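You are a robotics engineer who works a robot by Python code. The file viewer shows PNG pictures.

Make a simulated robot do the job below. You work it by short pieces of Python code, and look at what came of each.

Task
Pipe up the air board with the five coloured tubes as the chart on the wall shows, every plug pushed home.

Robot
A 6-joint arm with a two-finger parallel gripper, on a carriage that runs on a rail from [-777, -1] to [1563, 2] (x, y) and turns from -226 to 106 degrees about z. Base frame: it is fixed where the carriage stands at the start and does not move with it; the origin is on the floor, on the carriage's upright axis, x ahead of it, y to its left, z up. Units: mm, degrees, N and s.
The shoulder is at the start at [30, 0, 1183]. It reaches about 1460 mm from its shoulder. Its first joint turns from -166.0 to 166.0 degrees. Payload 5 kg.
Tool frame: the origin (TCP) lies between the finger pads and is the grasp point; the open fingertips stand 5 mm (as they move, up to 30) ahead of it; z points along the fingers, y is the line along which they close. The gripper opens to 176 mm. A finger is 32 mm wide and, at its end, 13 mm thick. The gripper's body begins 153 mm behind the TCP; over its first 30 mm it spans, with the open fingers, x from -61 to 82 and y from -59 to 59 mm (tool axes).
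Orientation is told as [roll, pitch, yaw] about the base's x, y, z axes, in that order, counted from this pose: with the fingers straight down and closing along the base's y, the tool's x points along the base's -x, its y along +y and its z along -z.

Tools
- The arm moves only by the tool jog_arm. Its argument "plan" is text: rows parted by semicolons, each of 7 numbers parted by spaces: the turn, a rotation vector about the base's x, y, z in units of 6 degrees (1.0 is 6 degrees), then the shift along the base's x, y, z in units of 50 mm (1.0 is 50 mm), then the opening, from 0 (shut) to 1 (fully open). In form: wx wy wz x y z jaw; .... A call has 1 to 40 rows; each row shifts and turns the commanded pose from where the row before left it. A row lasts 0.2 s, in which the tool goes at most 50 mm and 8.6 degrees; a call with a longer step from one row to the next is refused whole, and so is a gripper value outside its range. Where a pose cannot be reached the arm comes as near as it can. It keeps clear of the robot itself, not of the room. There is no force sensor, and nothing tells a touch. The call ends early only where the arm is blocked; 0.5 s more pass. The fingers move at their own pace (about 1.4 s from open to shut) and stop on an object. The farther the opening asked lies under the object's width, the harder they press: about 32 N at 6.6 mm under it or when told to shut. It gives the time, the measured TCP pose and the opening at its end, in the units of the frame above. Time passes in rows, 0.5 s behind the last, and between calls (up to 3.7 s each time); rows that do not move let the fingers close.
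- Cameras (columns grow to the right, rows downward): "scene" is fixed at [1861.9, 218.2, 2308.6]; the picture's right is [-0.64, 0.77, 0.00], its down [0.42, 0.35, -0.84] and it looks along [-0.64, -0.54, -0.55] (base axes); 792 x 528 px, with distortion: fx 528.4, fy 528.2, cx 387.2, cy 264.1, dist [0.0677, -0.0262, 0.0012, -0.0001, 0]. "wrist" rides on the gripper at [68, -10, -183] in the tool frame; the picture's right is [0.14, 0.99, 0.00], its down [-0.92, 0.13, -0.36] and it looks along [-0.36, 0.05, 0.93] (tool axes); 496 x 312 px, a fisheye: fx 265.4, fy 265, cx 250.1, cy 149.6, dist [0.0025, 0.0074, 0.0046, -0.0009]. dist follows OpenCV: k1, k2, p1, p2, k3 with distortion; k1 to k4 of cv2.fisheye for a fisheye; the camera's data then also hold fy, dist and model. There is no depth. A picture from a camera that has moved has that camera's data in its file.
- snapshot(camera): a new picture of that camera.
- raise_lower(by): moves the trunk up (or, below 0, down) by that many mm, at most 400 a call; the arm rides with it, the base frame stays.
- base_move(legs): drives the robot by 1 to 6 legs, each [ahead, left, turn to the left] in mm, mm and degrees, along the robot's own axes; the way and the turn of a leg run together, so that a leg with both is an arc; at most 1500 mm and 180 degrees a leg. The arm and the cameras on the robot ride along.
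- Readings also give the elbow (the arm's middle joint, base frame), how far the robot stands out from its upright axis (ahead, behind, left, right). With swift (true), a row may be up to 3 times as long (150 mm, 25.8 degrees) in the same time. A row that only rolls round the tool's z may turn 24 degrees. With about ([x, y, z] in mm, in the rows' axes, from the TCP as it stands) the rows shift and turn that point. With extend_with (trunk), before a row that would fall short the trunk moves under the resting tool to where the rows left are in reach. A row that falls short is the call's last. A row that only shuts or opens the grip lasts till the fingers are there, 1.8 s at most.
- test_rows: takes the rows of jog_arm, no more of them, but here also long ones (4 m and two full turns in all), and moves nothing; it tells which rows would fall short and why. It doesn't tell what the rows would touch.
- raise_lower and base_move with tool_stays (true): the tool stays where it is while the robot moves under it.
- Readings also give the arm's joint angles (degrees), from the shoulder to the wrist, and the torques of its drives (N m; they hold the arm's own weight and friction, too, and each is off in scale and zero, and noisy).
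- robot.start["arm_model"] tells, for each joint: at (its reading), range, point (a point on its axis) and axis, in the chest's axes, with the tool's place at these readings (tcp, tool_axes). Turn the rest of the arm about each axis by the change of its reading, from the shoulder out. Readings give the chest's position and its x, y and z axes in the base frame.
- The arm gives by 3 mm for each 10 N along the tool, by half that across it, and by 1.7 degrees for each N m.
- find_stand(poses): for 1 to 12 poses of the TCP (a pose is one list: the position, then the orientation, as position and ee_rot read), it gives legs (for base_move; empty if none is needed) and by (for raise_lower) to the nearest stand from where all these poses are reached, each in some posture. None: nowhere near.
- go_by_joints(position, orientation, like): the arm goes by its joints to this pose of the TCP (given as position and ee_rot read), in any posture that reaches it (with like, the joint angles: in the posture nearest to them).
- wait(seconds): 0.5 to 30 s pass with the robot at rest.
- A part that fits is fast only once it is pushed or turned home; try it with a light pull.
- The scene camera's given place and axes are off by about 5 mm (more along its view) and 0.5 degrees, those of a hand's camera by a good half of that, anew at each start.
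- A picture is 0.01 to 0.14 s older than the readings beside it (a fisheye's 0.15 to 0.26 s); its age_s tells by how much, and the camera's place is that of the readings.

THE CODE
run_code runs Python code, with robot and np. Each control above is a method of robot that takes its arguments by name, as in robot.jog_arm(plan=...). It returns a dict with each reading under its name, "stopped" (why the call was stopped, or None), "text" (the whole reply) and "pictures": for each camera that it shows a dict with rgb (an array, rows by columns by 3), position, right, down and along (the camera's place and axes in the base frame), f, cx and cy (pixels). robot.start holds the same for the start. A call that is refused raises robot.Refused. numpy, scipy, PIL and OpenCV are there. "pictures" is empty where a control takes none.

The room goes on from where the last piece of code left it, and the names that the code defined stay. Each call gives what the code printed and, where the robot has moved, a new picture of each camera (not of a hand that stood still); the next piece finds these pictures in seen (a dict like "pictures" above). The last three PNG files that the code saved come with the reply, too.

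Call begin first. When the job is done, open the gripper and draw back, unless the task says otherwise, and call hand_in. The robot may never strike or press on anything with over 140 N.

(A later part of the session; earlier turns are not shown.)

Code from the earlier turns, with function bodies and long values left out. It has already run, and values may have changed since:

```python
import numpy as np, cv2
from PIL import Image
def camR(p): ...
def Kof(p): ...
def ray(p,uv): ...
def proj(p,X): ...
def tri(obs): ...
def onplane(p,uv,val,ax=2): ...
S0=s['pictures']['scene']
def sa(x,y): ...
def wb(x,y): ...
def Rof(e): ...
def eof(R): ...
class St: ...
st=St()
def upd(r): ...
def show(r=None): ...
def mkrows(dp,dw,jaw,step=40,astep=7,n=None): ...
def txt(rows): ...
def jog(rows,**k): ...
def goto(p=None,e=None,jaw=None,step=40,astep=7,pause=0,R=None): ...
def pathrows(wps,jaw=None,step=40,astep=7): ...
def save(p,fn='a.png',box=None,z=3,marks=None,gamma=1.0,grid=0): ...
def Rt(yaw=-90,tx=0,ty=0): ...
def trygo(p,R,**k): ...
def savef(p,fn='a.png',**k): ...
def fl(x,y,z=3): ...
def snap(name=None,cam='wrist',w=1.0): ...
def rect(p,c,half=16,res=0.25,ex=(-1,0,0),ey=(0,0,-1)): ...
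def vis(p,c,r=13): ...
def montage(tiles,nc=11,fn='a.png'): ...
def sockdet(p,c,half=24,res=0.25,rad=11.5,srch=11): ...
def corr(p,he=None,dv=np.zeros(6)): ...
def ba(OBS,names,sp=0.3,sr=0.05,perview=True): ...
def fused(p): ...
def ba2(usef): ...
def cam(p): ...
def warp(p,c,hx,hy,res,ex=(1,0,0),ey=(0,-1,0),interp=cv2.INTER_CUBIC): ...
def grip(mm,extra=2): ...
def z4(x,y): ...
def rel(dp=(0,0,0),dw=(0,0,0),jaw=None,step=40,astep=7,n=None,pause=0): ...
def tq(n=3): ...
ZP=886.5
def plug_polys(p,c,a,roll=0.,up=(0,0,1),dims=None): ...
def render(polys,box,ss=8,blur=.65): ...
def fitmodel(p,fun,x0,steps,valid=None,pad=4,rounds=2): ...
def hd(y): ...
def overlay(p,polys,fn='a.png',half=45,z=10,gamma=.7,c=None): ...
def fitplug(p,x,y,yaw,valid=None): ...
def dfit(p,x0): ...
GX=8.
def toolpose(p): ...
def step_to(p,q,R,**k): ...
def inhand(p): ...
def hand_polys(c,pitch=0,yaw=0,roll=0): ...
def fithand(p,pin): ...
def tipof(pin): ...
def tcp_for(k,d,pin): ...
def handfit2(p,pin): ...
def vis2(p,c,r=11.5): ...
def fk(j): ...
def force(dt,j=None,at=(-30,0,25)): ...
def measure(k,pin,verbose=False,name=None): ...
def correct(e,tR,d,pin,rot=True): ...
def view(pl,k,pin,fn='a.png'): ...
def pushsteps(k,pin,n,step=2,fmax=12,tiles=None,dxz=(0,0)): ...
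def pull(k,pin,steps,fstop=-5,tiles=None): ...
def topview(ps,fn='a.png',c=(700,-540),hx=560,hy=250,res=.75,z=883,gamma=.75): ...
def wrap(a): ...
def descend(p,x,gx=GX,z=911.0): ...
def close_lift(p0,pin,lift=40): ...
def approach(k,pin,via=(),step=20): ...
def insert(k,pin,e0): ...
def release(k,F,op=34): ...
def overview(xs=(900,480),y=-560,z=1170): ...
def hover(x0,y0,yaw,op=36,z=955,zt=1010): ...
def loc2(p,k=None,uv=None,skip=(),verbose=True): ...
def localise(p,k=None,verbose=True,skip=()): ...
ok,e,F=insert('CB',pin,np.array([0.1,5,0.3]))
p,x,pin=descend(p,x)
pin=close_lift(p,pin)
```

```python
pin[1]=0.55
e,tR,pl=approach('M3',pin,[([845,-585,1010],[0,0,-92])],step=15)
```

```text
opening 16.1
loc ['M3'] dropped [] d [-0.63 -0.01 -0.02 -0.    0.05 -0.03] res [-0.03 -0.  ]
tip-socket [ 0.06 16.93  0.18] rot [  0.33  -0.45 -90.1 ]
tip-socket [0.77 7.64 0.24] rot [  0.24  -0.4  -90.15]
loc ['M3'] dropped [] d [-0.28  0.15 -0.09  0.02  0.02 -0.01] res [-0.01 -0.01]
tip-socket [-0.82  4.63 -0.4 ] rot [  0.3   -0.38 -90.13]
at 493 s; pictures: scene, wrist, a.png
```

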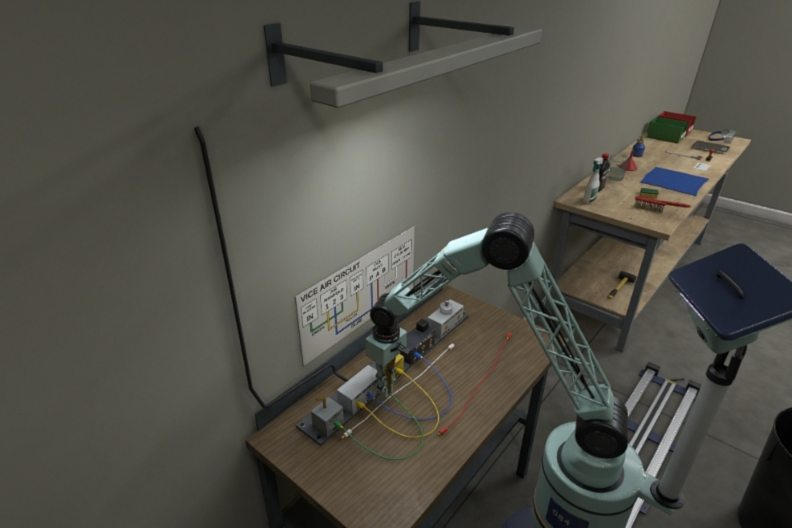

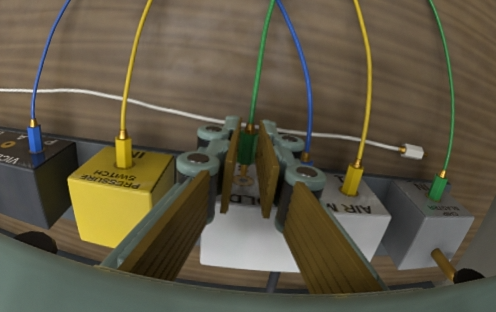

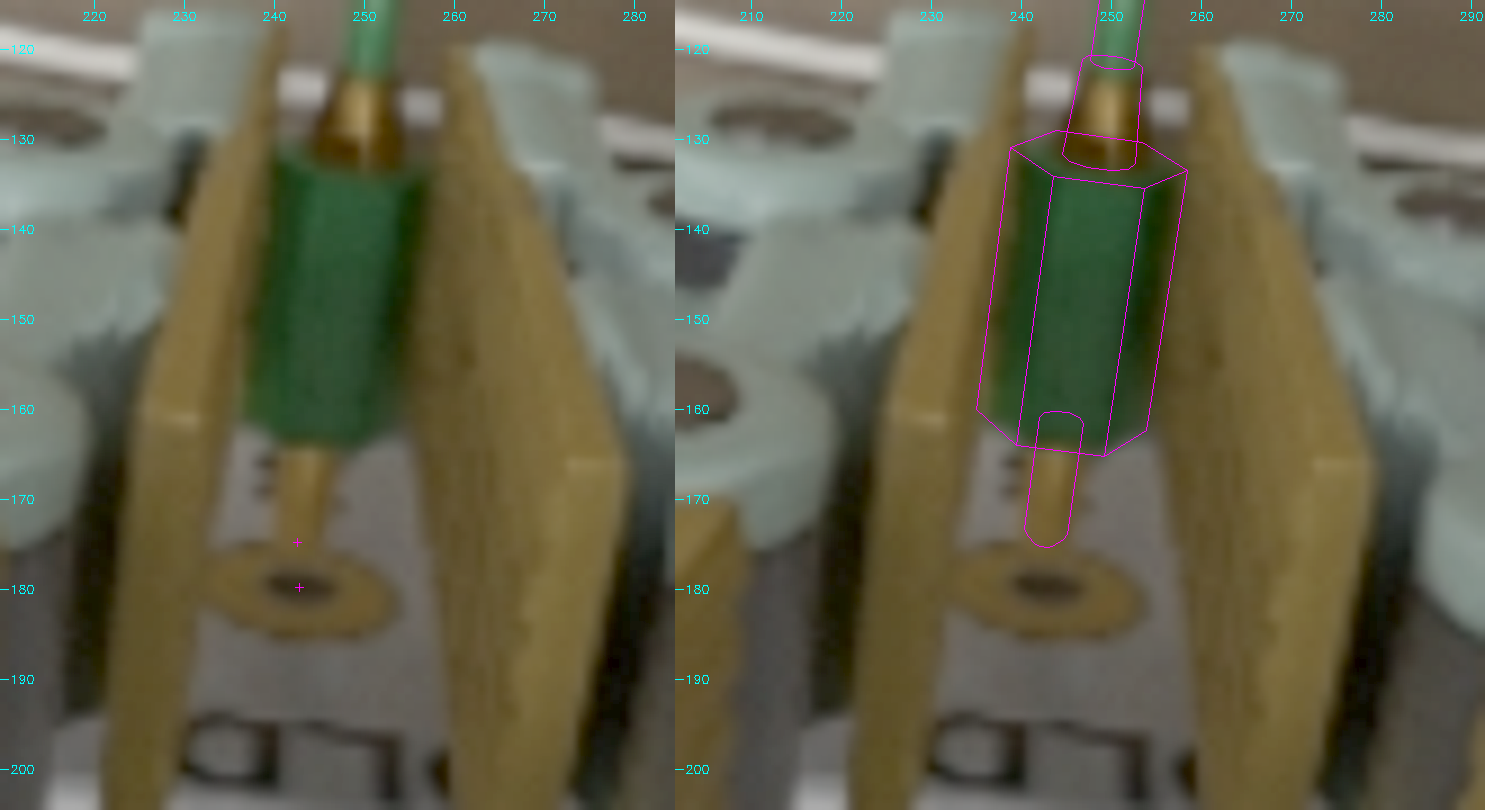

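```python
ok,e,F=insert('M3',pin,e*[.7,1,1]);print(ok)
if ok and F[1]<-4 and e[1]<-12.0:
    release('M3',F,op=30);Image.open('a.png').save('c.png');ps=overview(xs=(760,),y=-520)
```

```text
cmd 2 tip [1.93 2.93 0.74] F [-0.11 -0.35  0.34] rot [  0.35  -0.37 -90.08] open 16.1
cmd 4 tip [-1.11  1.31  0.25] F [ 0.01 -0.08  0.06] rot [  0.34  -0.41 -90.05] open 16.1
cmd 6 tip [-0.53 -0.86  0.39] F [ 0.15 -0.3  -0.82] rot [  0.27  -0.44 -90.14] open 16.1
cmd 8 tip [ 0.19 -1.72 -0.6 ] F [-0.34  0.29  0.22] rot [  0.29  -0.41 -90.12] open 16.1
cmd 10 tip [ 0.64 -4.11 -0.78] F [-1.39  2.97  0.62] rot [  0.3   -0.16 -90.21] open 16.1
cmd 12 tip [ 0.29 -5.32 -0.25] F [-0.27  2.55 -0.21] rot [  0.31  -0.17 -90.06] open 16.1
cmd 14 tip [ 0.6  -7.18 -1.01] F [-1.59  4.23 -0.85] rot [  0.11  -0.07 -90.2 ] open 16.1
cmd 16 tip [ 0.45 -7.63 -0.83] F [-1.26  8.03  0.87] rot [  0.31   0.12 -90.15] open 16.1
cmd 18 tip [ 0.39 -8.86  0.47] F [-1.61 10.23  2.3 ] rot [  0.22   0.19 -90.15] open 16.1
cmd 20 tip [  0.68 -10.24  -1.05] F [-1.14  9.07  3.01] rot [  0.26   0.12 -90.08] open 16.1
cmd 22 tip [  0.56 -13.12  -0.49] F [-1.12 10.55  4.  ] rot [  0.2    0.12 -90.11] open 16.1
cmd 24 tip [  0.32 -13.1   -0.75] F [-1.3  17.05  8.24] rot [  0.05   0.27 -90.12] open 15.4
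cmd 26 tip [ -0.36 -12.95  -0.44] F [-1.54 21.04  7.44] rot [  0.1    0.54 -90.1 ] open 15.4
cmd 22.60665169175609 tip [  0.19 -12.56  -0.36] F [-1.56 12.3   5.79]
cmd 19.213303383512176 tip [  0.15 -12.95  -0.67] F [-1.44  2.65  1.74]
cmd 17.713303383512176 tip [  0.49 -12.18  -0.48] F [-2.07 -2.46 -0.83]
cmd 16.713303383512176 tip [  0.45 -12.71  -0.4 ] F [-2.77 -5.72 -2.  ]
True
F [-0.6   0.05 -1.07]
at 529 s; pictures: scene, wrist, b.png, c.png, a.png
```

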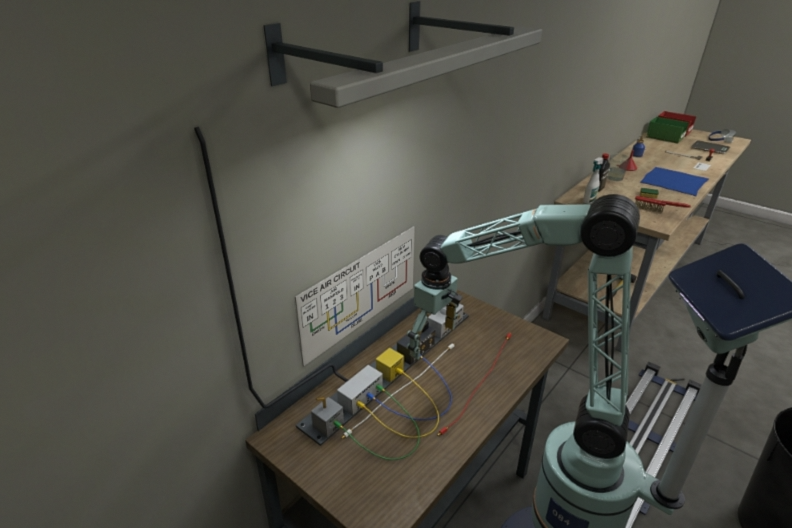

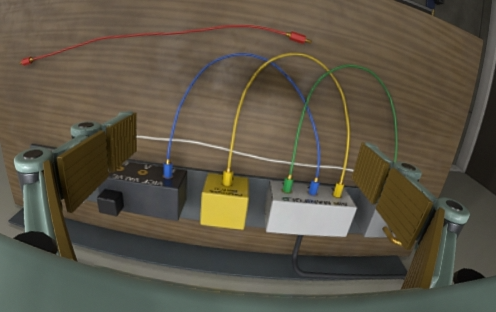

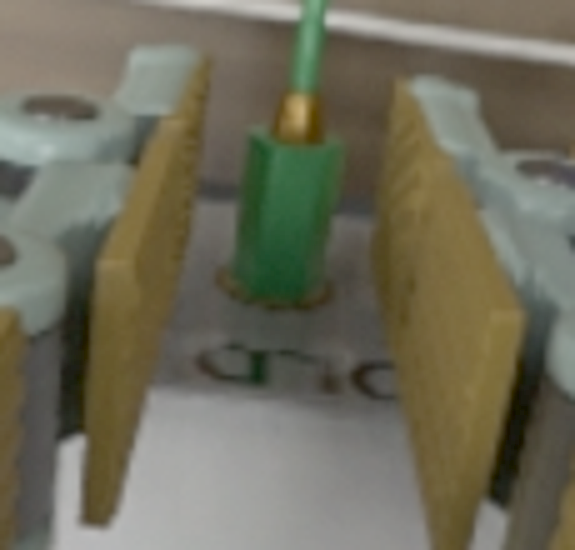

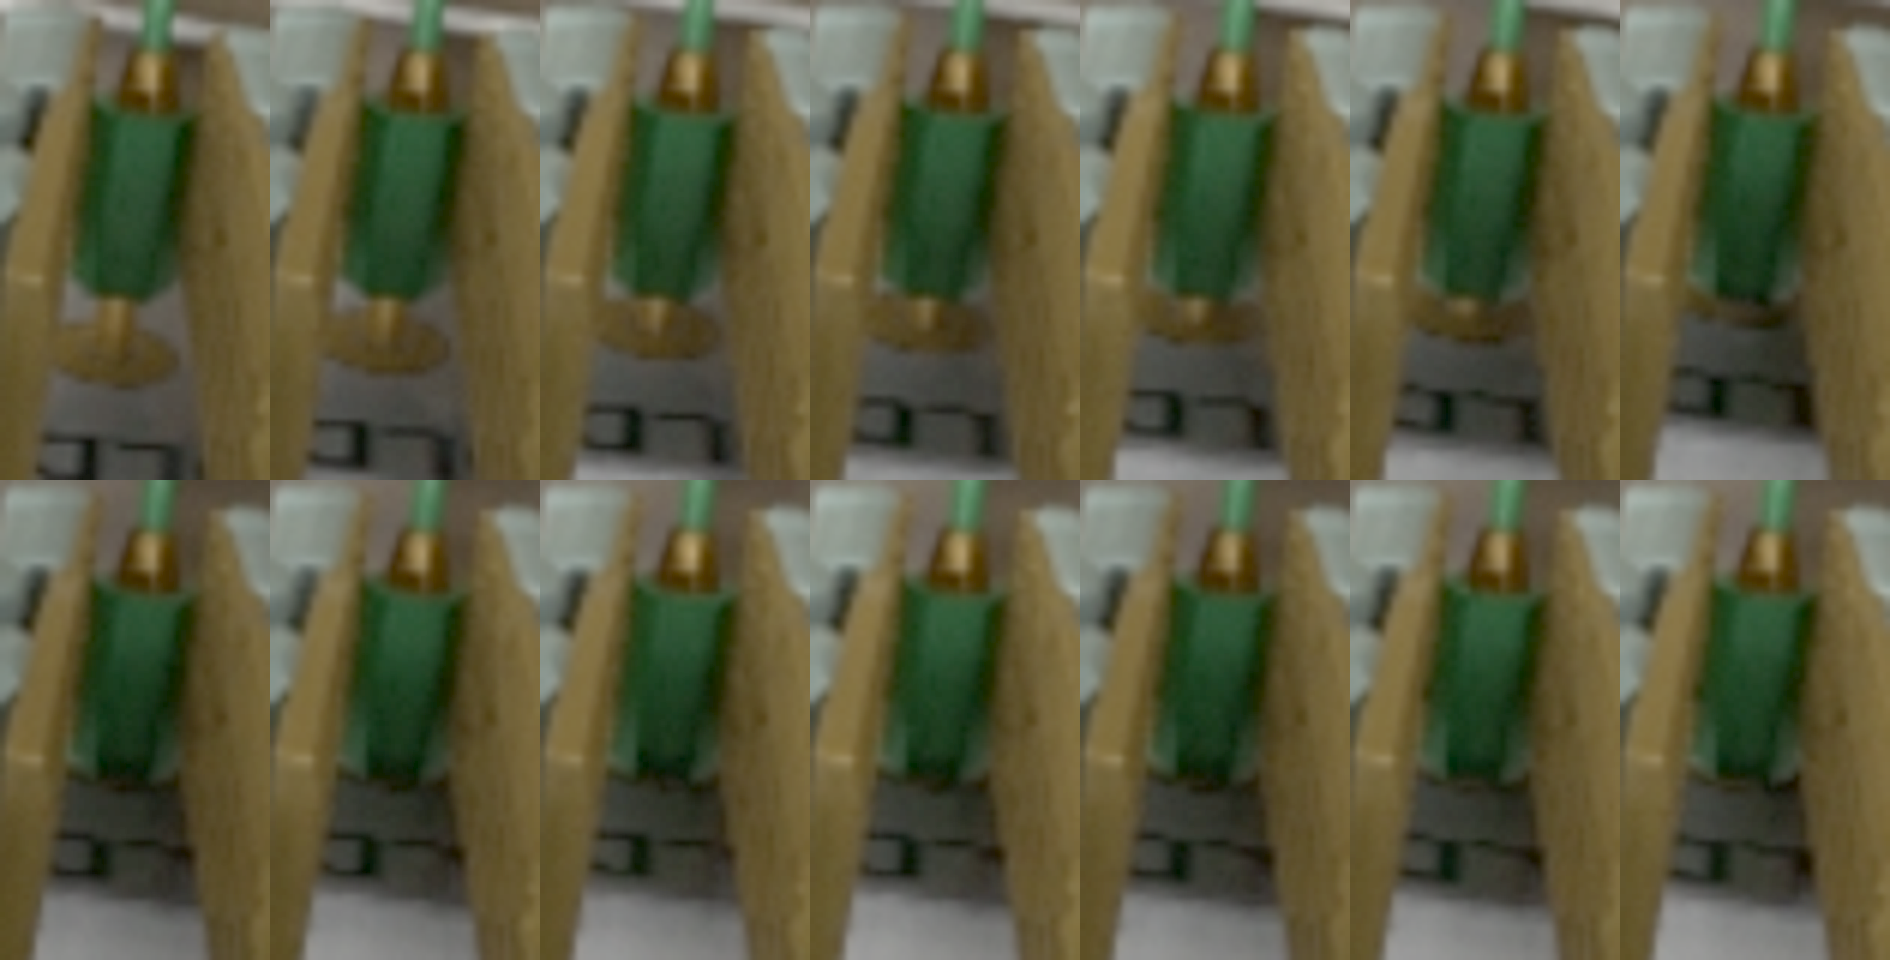

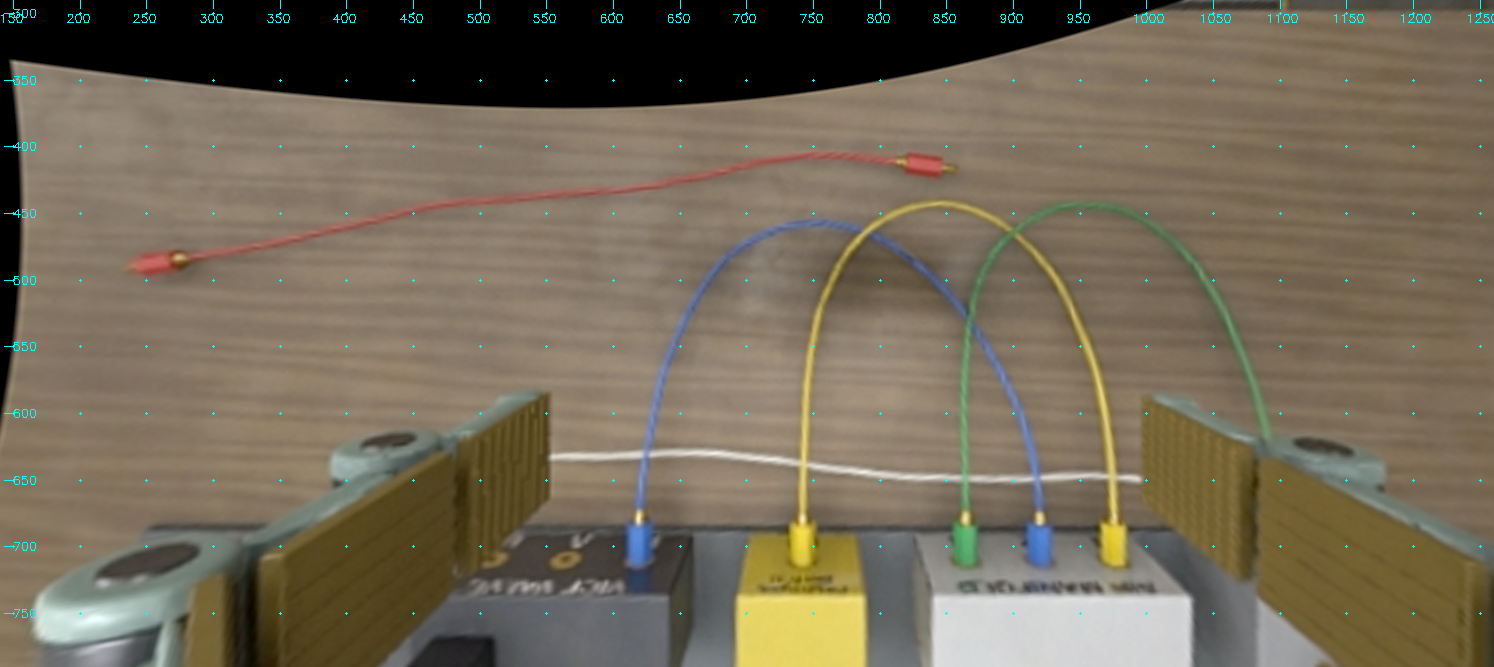

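```python
print('bench leg',onplane(S0,(547,318),0),onplane(S0,(622,350),0))
p,x=hover(470,-630,178,op=26)
p,x,pin=descend(p,x)
if abs(pin[1]-.5)<2.5 and 22.5<pin[2] and abs(pin[0]+GX)<2.5:
    pin=close_lift(p,pin,lift=12)
    wp=[([300,-600,925],[0,0,-185]),([5,-570,930],[0,0,-185]),([100,-450,930],[0,0,-225]),([190,-365,925],[0,0,-255])]
    print(robot.test_rows(plan=txt(pathrows(wp)))['text'])
```

```text
bench leg [-1038.96  -785.65     0.  ] [-1046.37  -284.17     0.  ]
hover fit [ 471.1  -630.76  177.81] 13.729384301992322 [102.7, 24.7, 0.0, 116.1, -0.2, 39.2, 79.2]
fit [ 471.38 -630.05  177.71] 14.172223534564667 [ 477.63 -629.78  922.59] [ -0.19  -0.02 177.88]
fit [ 470.56 -630.62  177.46] 12.96163506096315 [ 479.14 -631.12  911.72] [  0.53  -0.05 177.83] in tool [-8.56 -0.4  25.22] F [ 0.4   0.47 -0.06]
opening 16.0
closed (array([-8.77,  0.39, 25.22]), np.float64(0.19527422406035044), np.float64(13.740483236205959))
lifted [-8.6   0.33 25.22] -0.0982795672396372 15.47335022434685 opening 16.0
every row is in reach
at 541 s; pictures: scene, wrist, c.png, a.png
```

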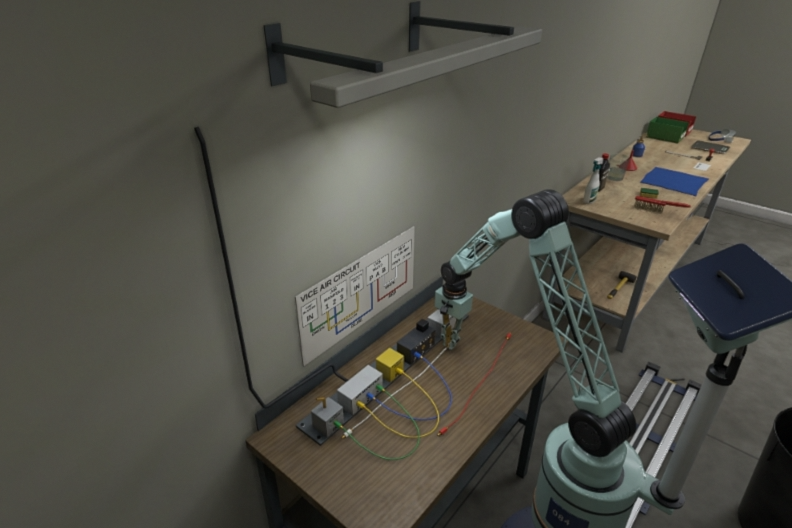

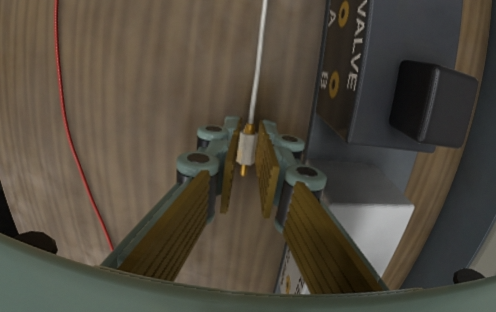

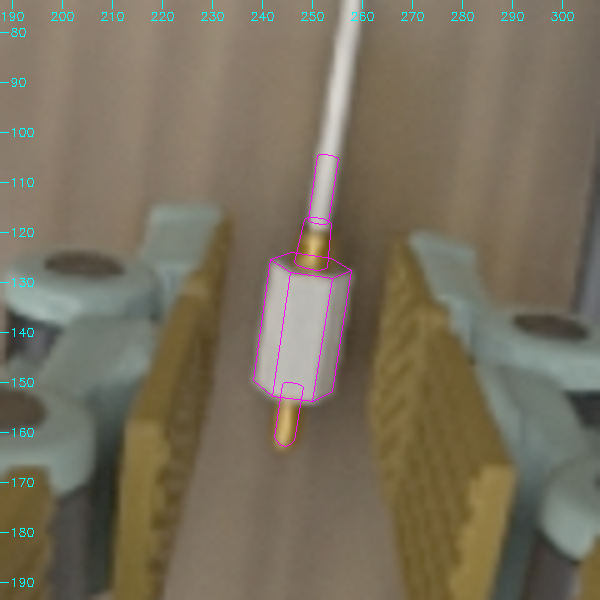

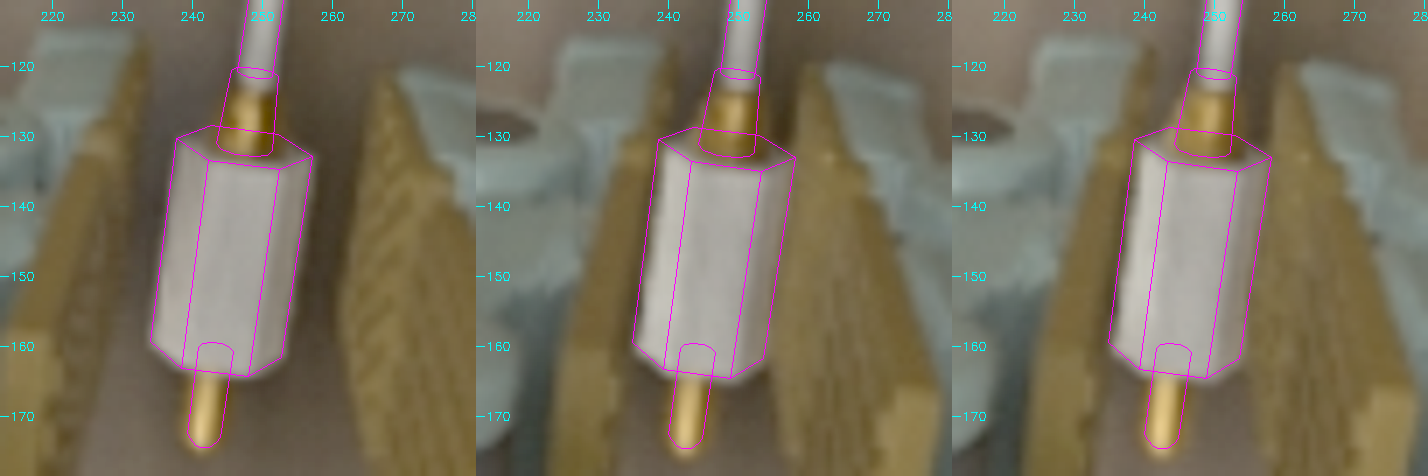

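```python
jog(pathrows([([380,-595,925],[0,0,-188]),([200,-570,925],[0,0,-185]),([5,-560,930],[0,0,-183])],step=12,astep=4));show()
ps_=snap(cam='scene',w=1);save(ps_,'a.png',box=(310,280,580,480),z=5,gamma=.8);print(st.last['joint torques'])
```

```text
t 550.7 p [6.0, -557.9, 929.7] e [-0.3, -0.2, 176.9] open 16.0 j [138.1, 39.2, 0.0, 90.5, -0.4, 50.3, 45.5] stop None
[0.49, -52.33, 0.17, -14.61, 0.03, 0.06, 0.08]
at 552 s; pictures: scene, wrist, a.png
```

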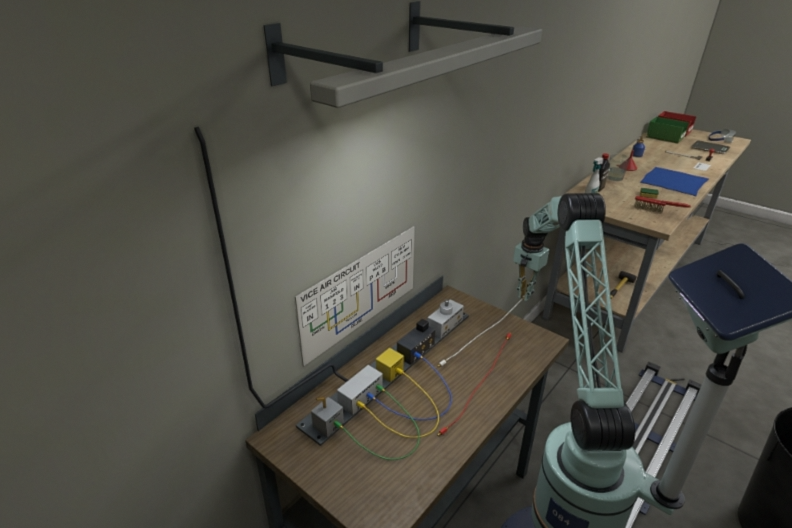

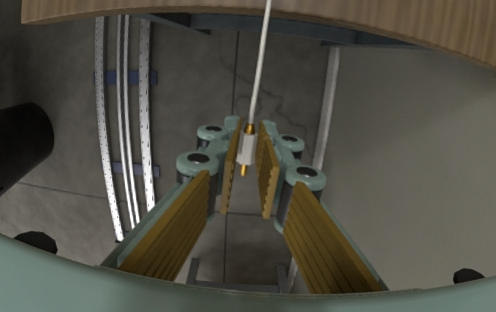

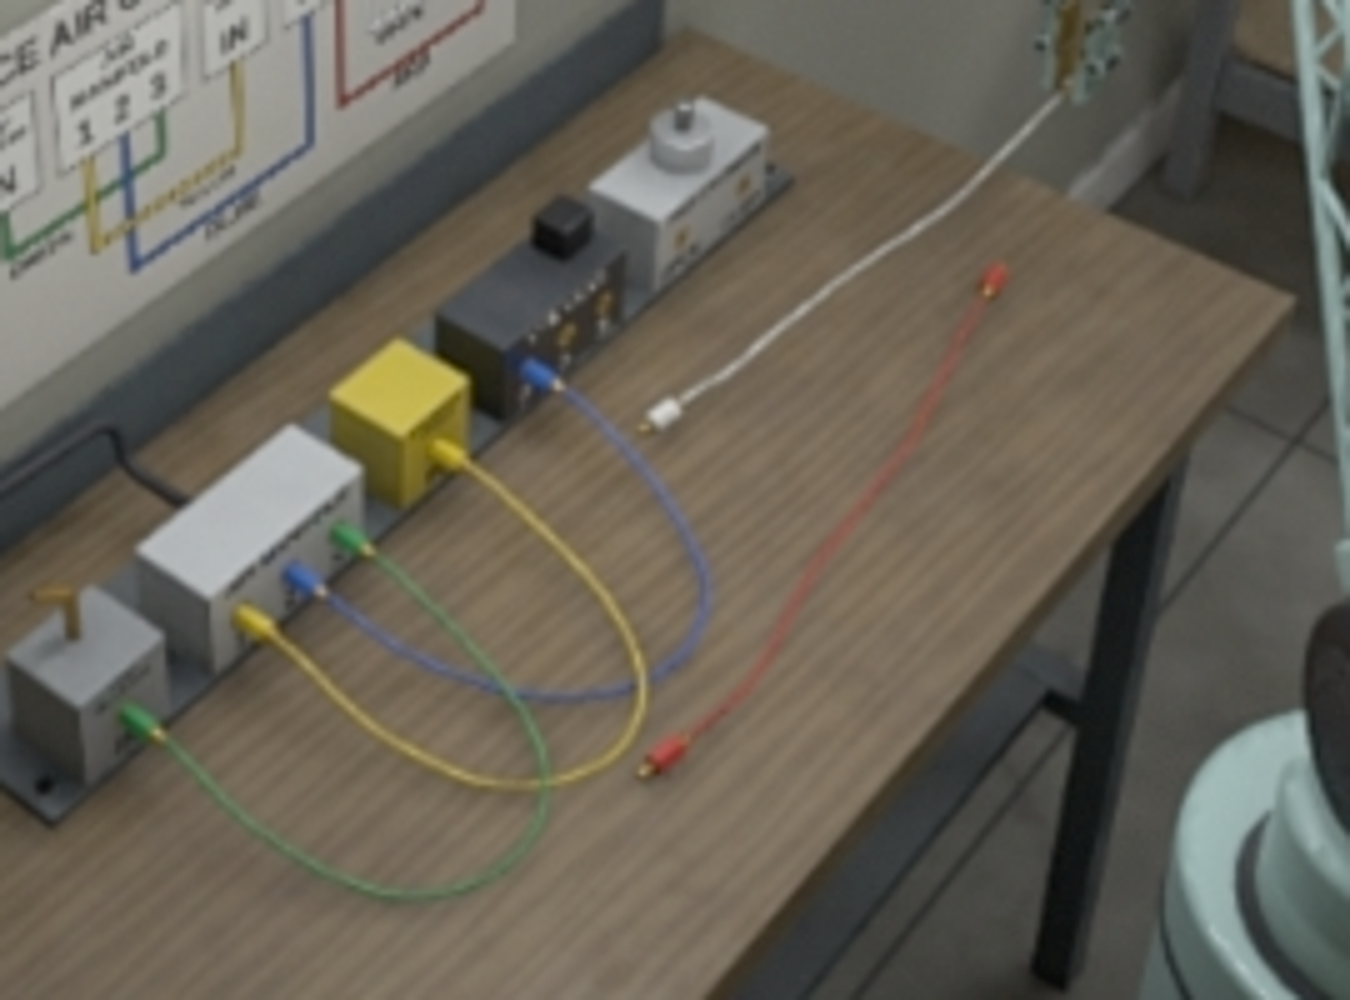

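```python
jog(pathrows([([10,-520,935],[0,0,-205]),([90,-430,935],[0,0,-240]),([185,-365,930],[0,0,-265])],step=12,astep=4));show()
ps_=snap(cam='scene',w=1);save(ps_,'a.png',box=(310,280,580,480),z=5,gamma=.8)
```

```text
t 557.5 p [183.7, -364.3, 930.3] e [-0.1, 0.2, 95.2] open 16.0 j [140.7, 22.2, 0.0, 125.8, 0.3, 32.0, 123.8] stop None
at 558 s; pictures: scene, wrist, a.png
```

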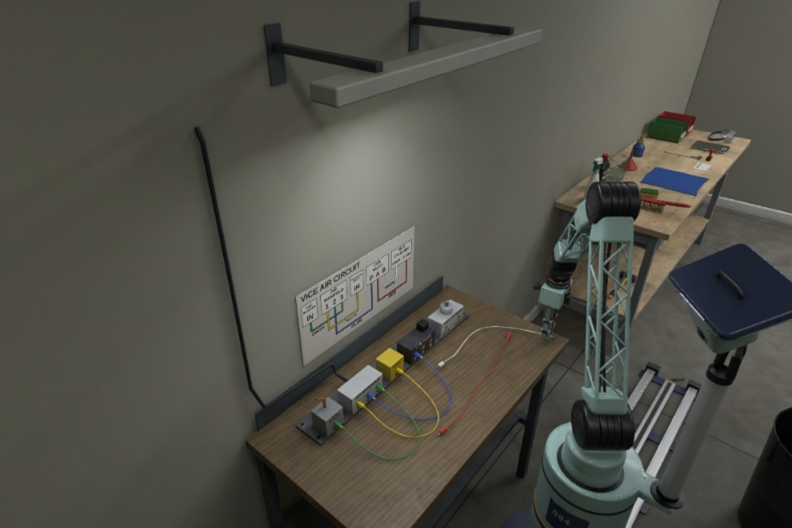

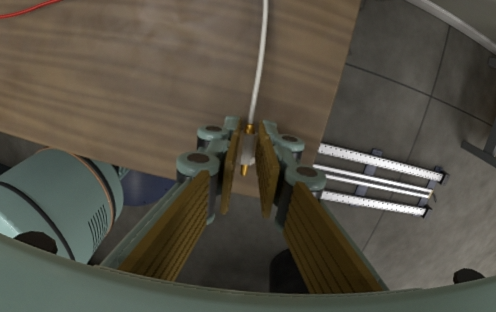

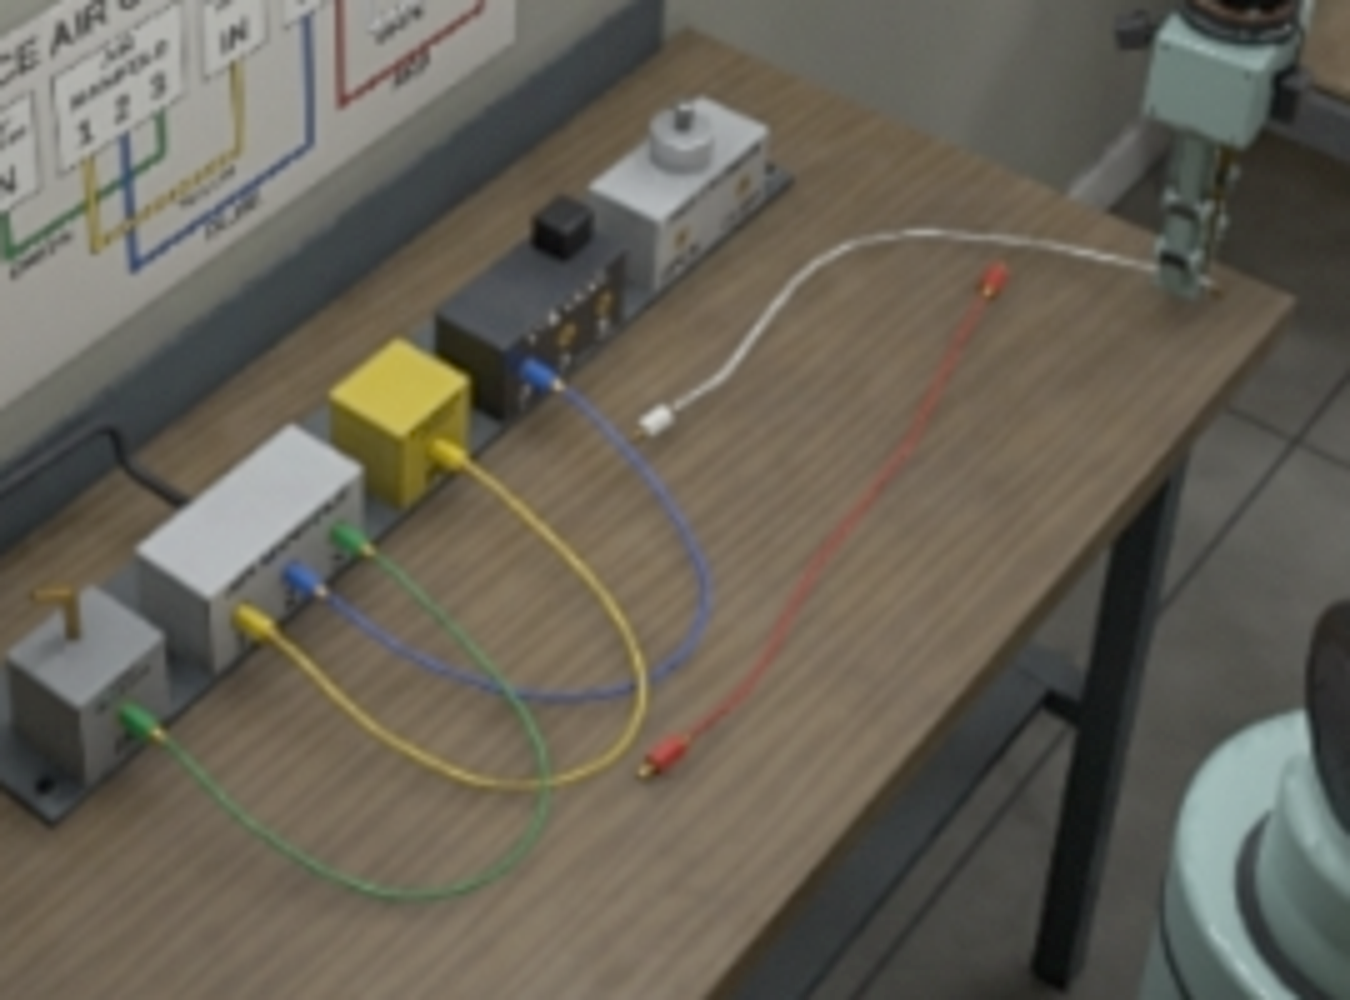

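```python
jog(pathrows([([200,-368,922],[0,0,-252]),([200,-368,912.5],[0,0,-252])],step=5,astep=3));show()
grip(22,3);p=snap();grip(40,3);p=cam(snap());save(p,'b.png',box=(150,60,350,220),z=4,gamma=.7)
rel([0,0,90],step=20)
jog(pathrows([([330,-480,1050],[0,0,-150]),([480,-570,1030],[0,0,-40])],jaw=60/176,step=35))
trygo([540,-600,1000],Rt(-10));p=cam(snap());topview([p],c=(520,-580),hx=200,hy=120,res=.3,z=ZP);
```

```text
t 560.3 p [203.0, -367.8, 912.3] e [0.3, 0.1, 108.2] open 16.0 j [139.1, 22.9, 0.0, 128.0, -0.1, 28.7, 112.9] stop None
at 576 s; pictures: scene, wrist, b.png, a.png
```

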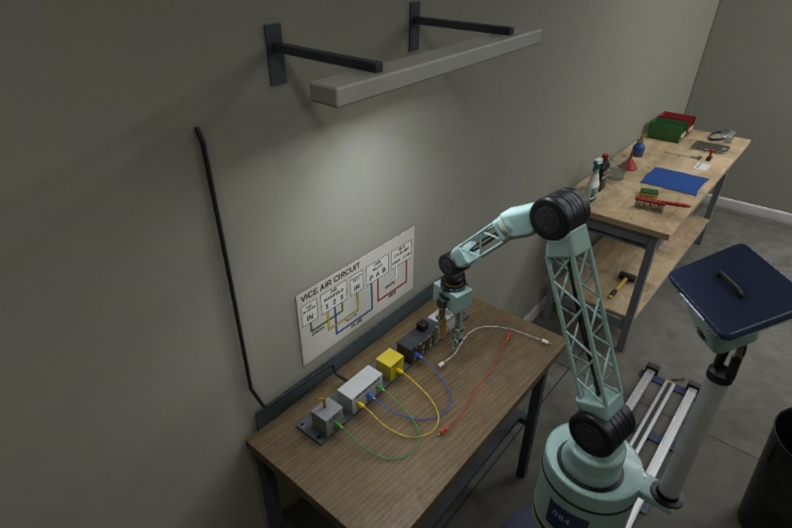

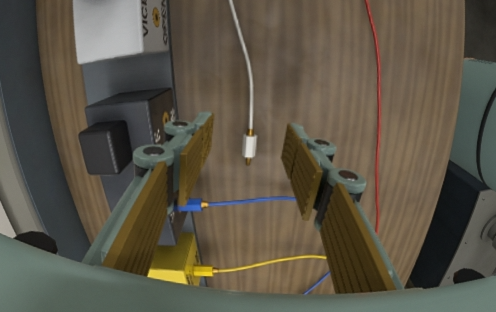

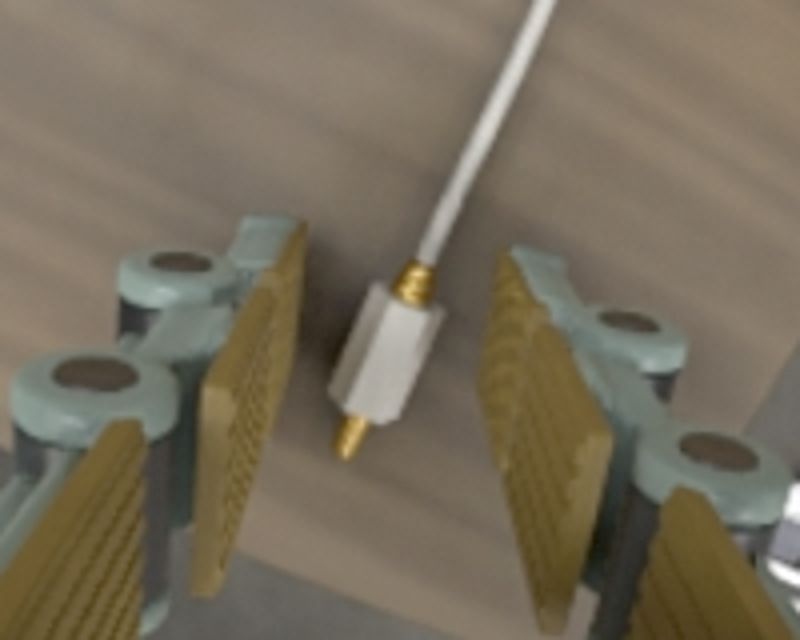

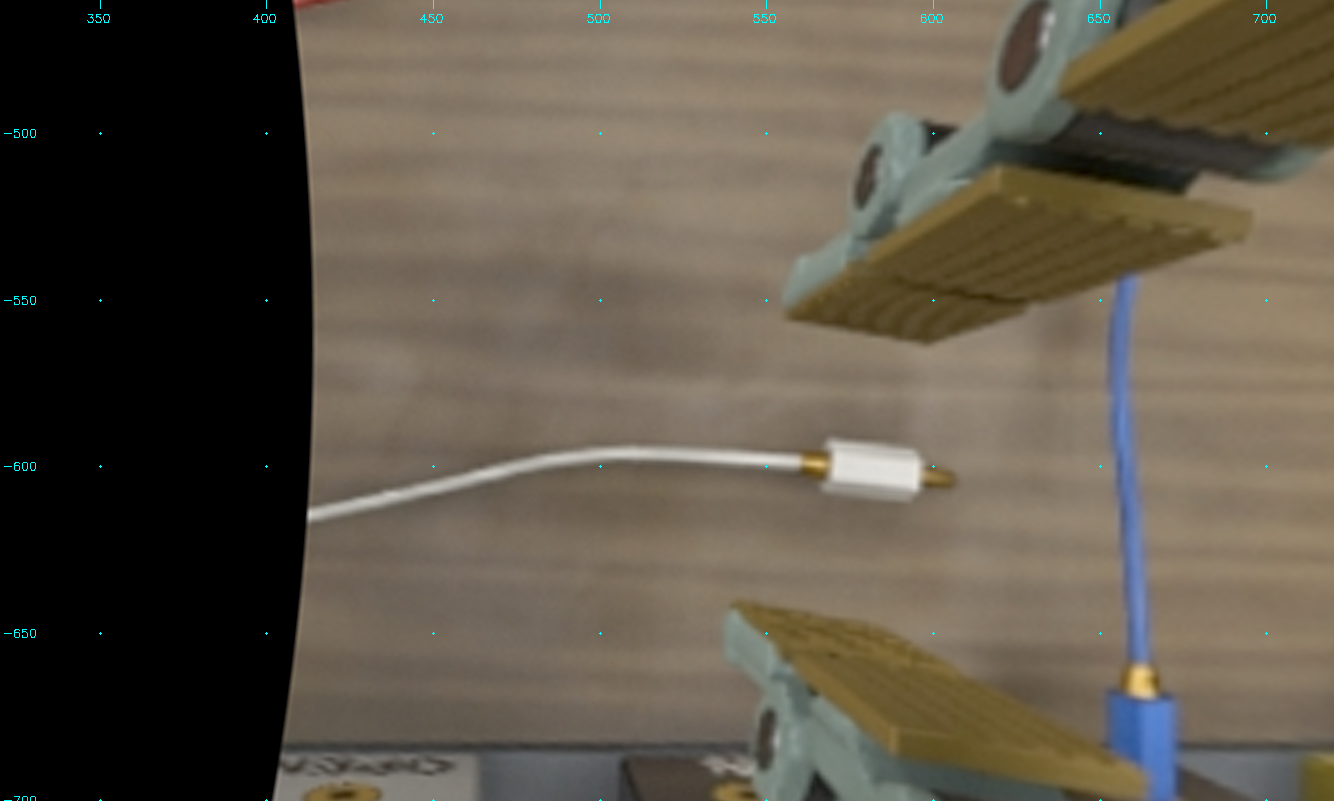

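```python
p,x=hover(581,-601,-5,op=32,zt=990)
p,x,pin=descend(p,x)
if abs(pin[1]-.5)<2.5 and 22.8<pin[2] and abs(pin[0]+GX)<2.5:
    pin=close_lift(p,pin);Image.open('a.png').save('b.png')
    e,tR,pl=approach('B',pin,[([560,-565,957],[0,0,-55])],step=10)
```

```text
hover fit [ 580.56 -601.1    -6.4 ] 12.289717200150625 [96.1, 22.4, 0.0, 121.0, 0.1, 36.9, -90.9]
fit [ 580.31 -600.88   -6.42] 10.774730162967003 [ 572.38 -599.15  923.3 ] [ 0.03 -0.03 -6.4 ]
fit [ 580.01 -600.79   -6.44] 10.908927779866124 [ 572.03 -599.25  910.76] [ 0.07  0.02 -6.34] in tool [-8.11 -0.67 24.26] F [ 0.32 -0.14  0.55]
opening 15.8
closed (array([-7.9 ,  0.61, 24.26]), np.float64(-0.20381750869368576), np.float64(12.726286838484086))
lifted [-7.85  0.68 24.26] 0.048885008156294214 14.307668662806874 opening 15.8
opening 15.8
loc ['B', 'CL', 'OP'] dropped [] d [-0.59 -0.09 -0.28  0.01  0.04 -0.04] res [-0.08  0.04 -0.03  0.03  0.07 -0.07]
tip-socket [ 0.8  15.7  -0.05] rot [ -0.33  -0.16 -89.96]
tip-socket [ 0.07  9.73 -0.52] rot [ -0.34  -0.06 -89.99]
loc ['B', 'CL', 'OP'] dropped [] d [-0.6  -0.04 -0.08  0.    0.06 -0.01] res [-0.04  0.02 -0.02  0.05  0.03 -0.07]
tip-socket [-0.4   4.36 -0.14] rot [ -0.37  -0.12 -90.  ]
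at 595 s; pictures: scene, wrist, c.png, b.png, a.png
```

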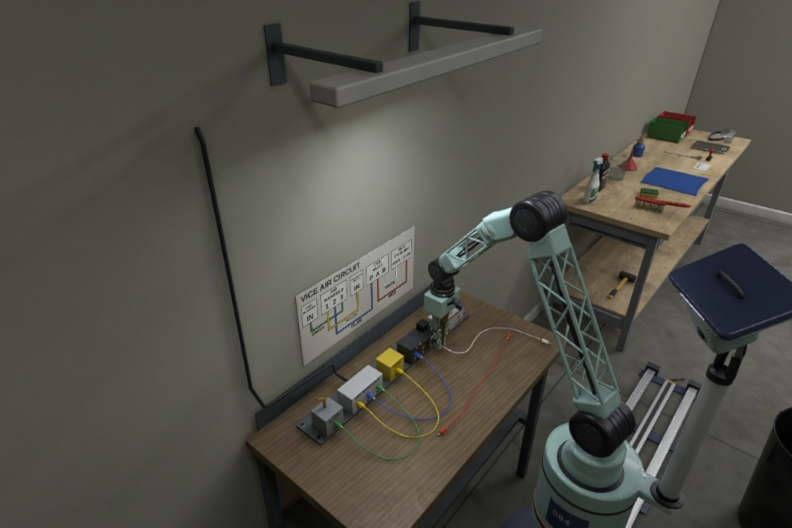

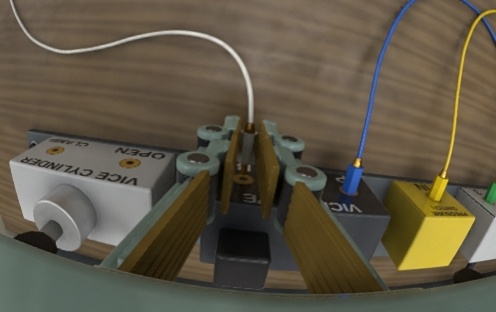

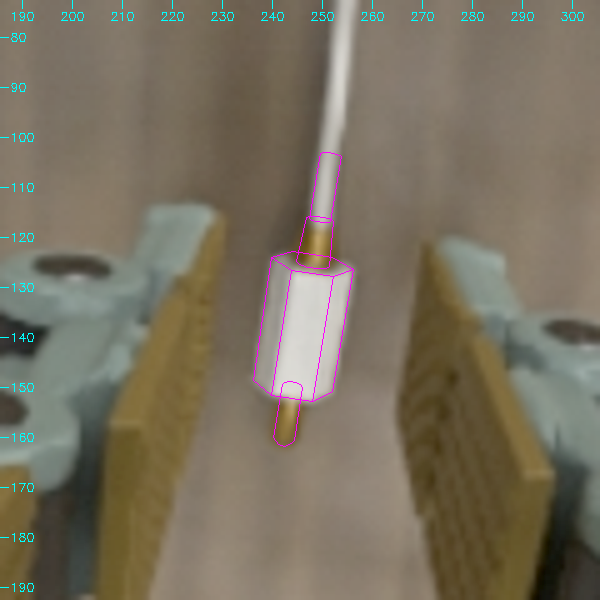

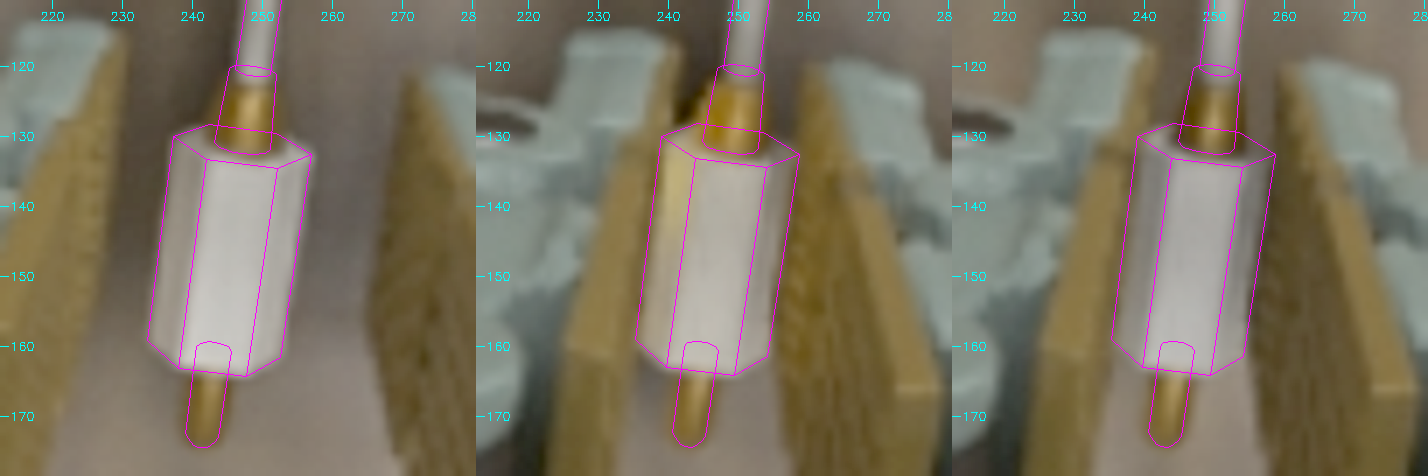

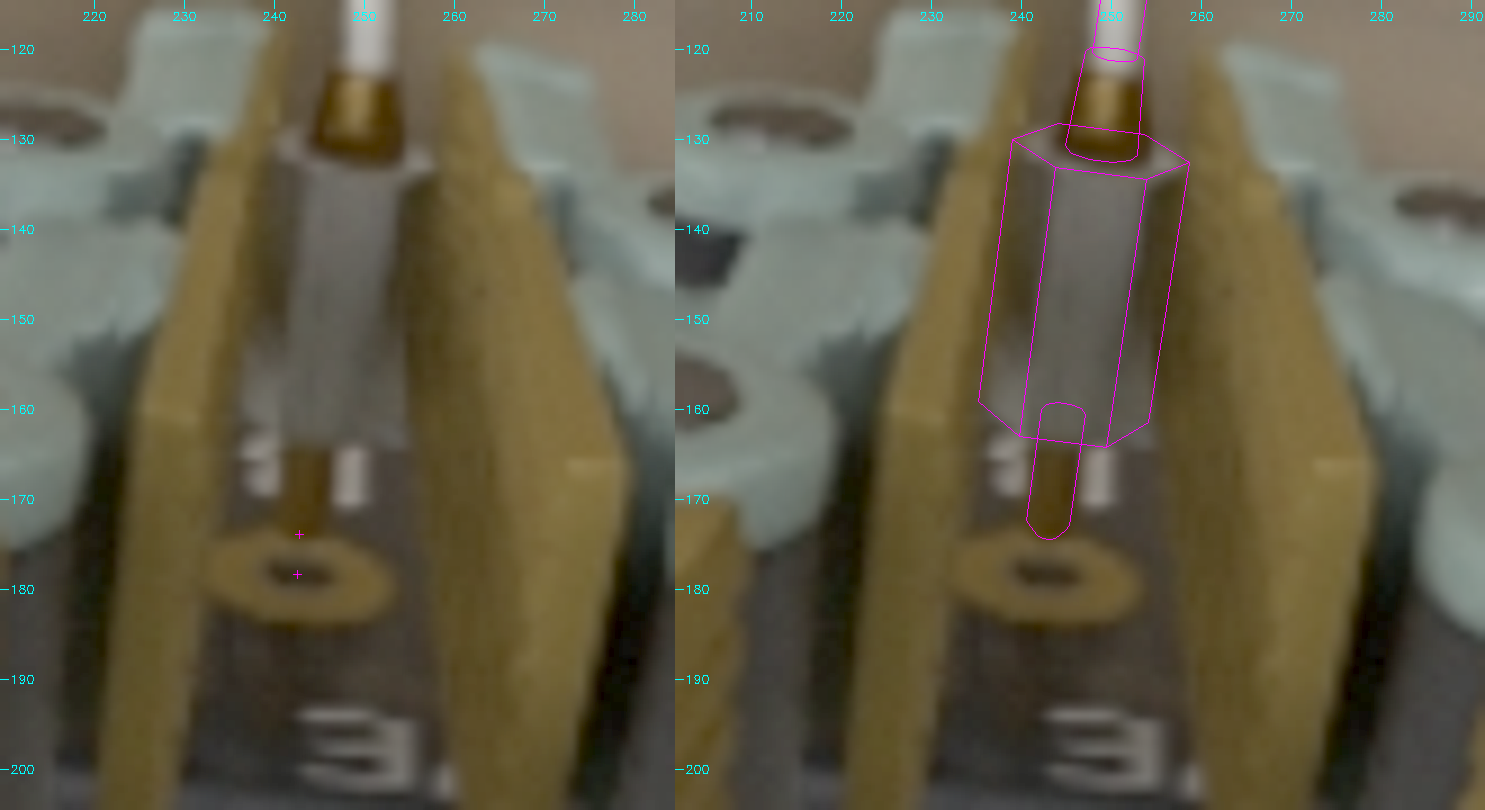

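```python
ok,e,F=insert('B',pin,e);print(ok)
if ok and F[1]<-4 and e[1]<-12.0:
    release('B',F,op=32);ps=overview(xs=(380,),y=-470,z=1130)
```

```text
cmd 2 tip [ 0.12  2.16 -0.12] F [-0.02 -0.5  -0.65] rot [ -0.36  -0.09 -90.01] open 15.8
cmd 4 tip [-0.13  0.17 -0.02] F [ 0.13 -0.41 -0.74] rot [ -0.3   -0.1  -89.95] open 15.8
cmd 6 tip [ 0.17 -1.89 -0.28] F [-1.19 -0.05 -1.18] rot [ -0.38  -0.12 -90.01] open 15.8
cmd 8 tip [ 0.27 -2.8   0.08] F [ 0.12  1.63 -1.5 ] rot [ -0.31   0.37 -89.96] open 15.8
cmd 10 tip [ 0.31 -4.11  0.15] F [ 0.34  3.41 -0.23] rot [ -0.26   0.33 -89.86] open 15.8
cmd 12 tip [ 0.22 -6.46 -0.04] F [-0.13  3.64 -0.03] rot [ -0.33   0.23 -89.94] open 15.8
cmd 14 tip [ 0.16 -7.44 -0.18] F [-0.99  5.86  1.1 ] rot [ -0.38   0.3  -90.14] open 15.8
cmd 16 tip [ 0.43 -8.36  0.21] F [-0.79  9.65  2.5 ] rot [ -0.35   0.43 -90.12] open 15.8
cmd 18 tip [ 0.4  -8.79  0.16] F [ 0.79 11.98  4.13] rot [ -0.28   0.58 -89.92] open 15.8
cmd 20 tip [  0.04 -12.6   -0.33] F [-1.47  9.02  1.7 ] rot [ -0.33   0.44 -90.1 ] open 15.8
cmd 22 tip [  0.46 -13.08   0.13] F [-0.8  14.64  4.04] rot [ -0.31   0.55 -90.06] open 15.8
cmd 24 tip [  0.4  -13.07  -0.15] F [-0.19 20.93  6.5 ] rot [ -0.32   0.88 -90.02] open 15.8
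cmd 20.62494566368408 tip [  0.18 -13.06  -0.43] F [ 0.93 10.22  2.31]
cmd 17.24989132736816 tip [  0.47 -13.11   0.05] F [-1.76 -2.31 -3.78]
cmd 15.74989132736816 tip [  0.47 -12.91   0.06] F [-0.98 -5.11 -4.92]
True
F [-1.94  2.42 -1.86]
at 629 s; pictures: scene, wrist, b.png, a.png
```

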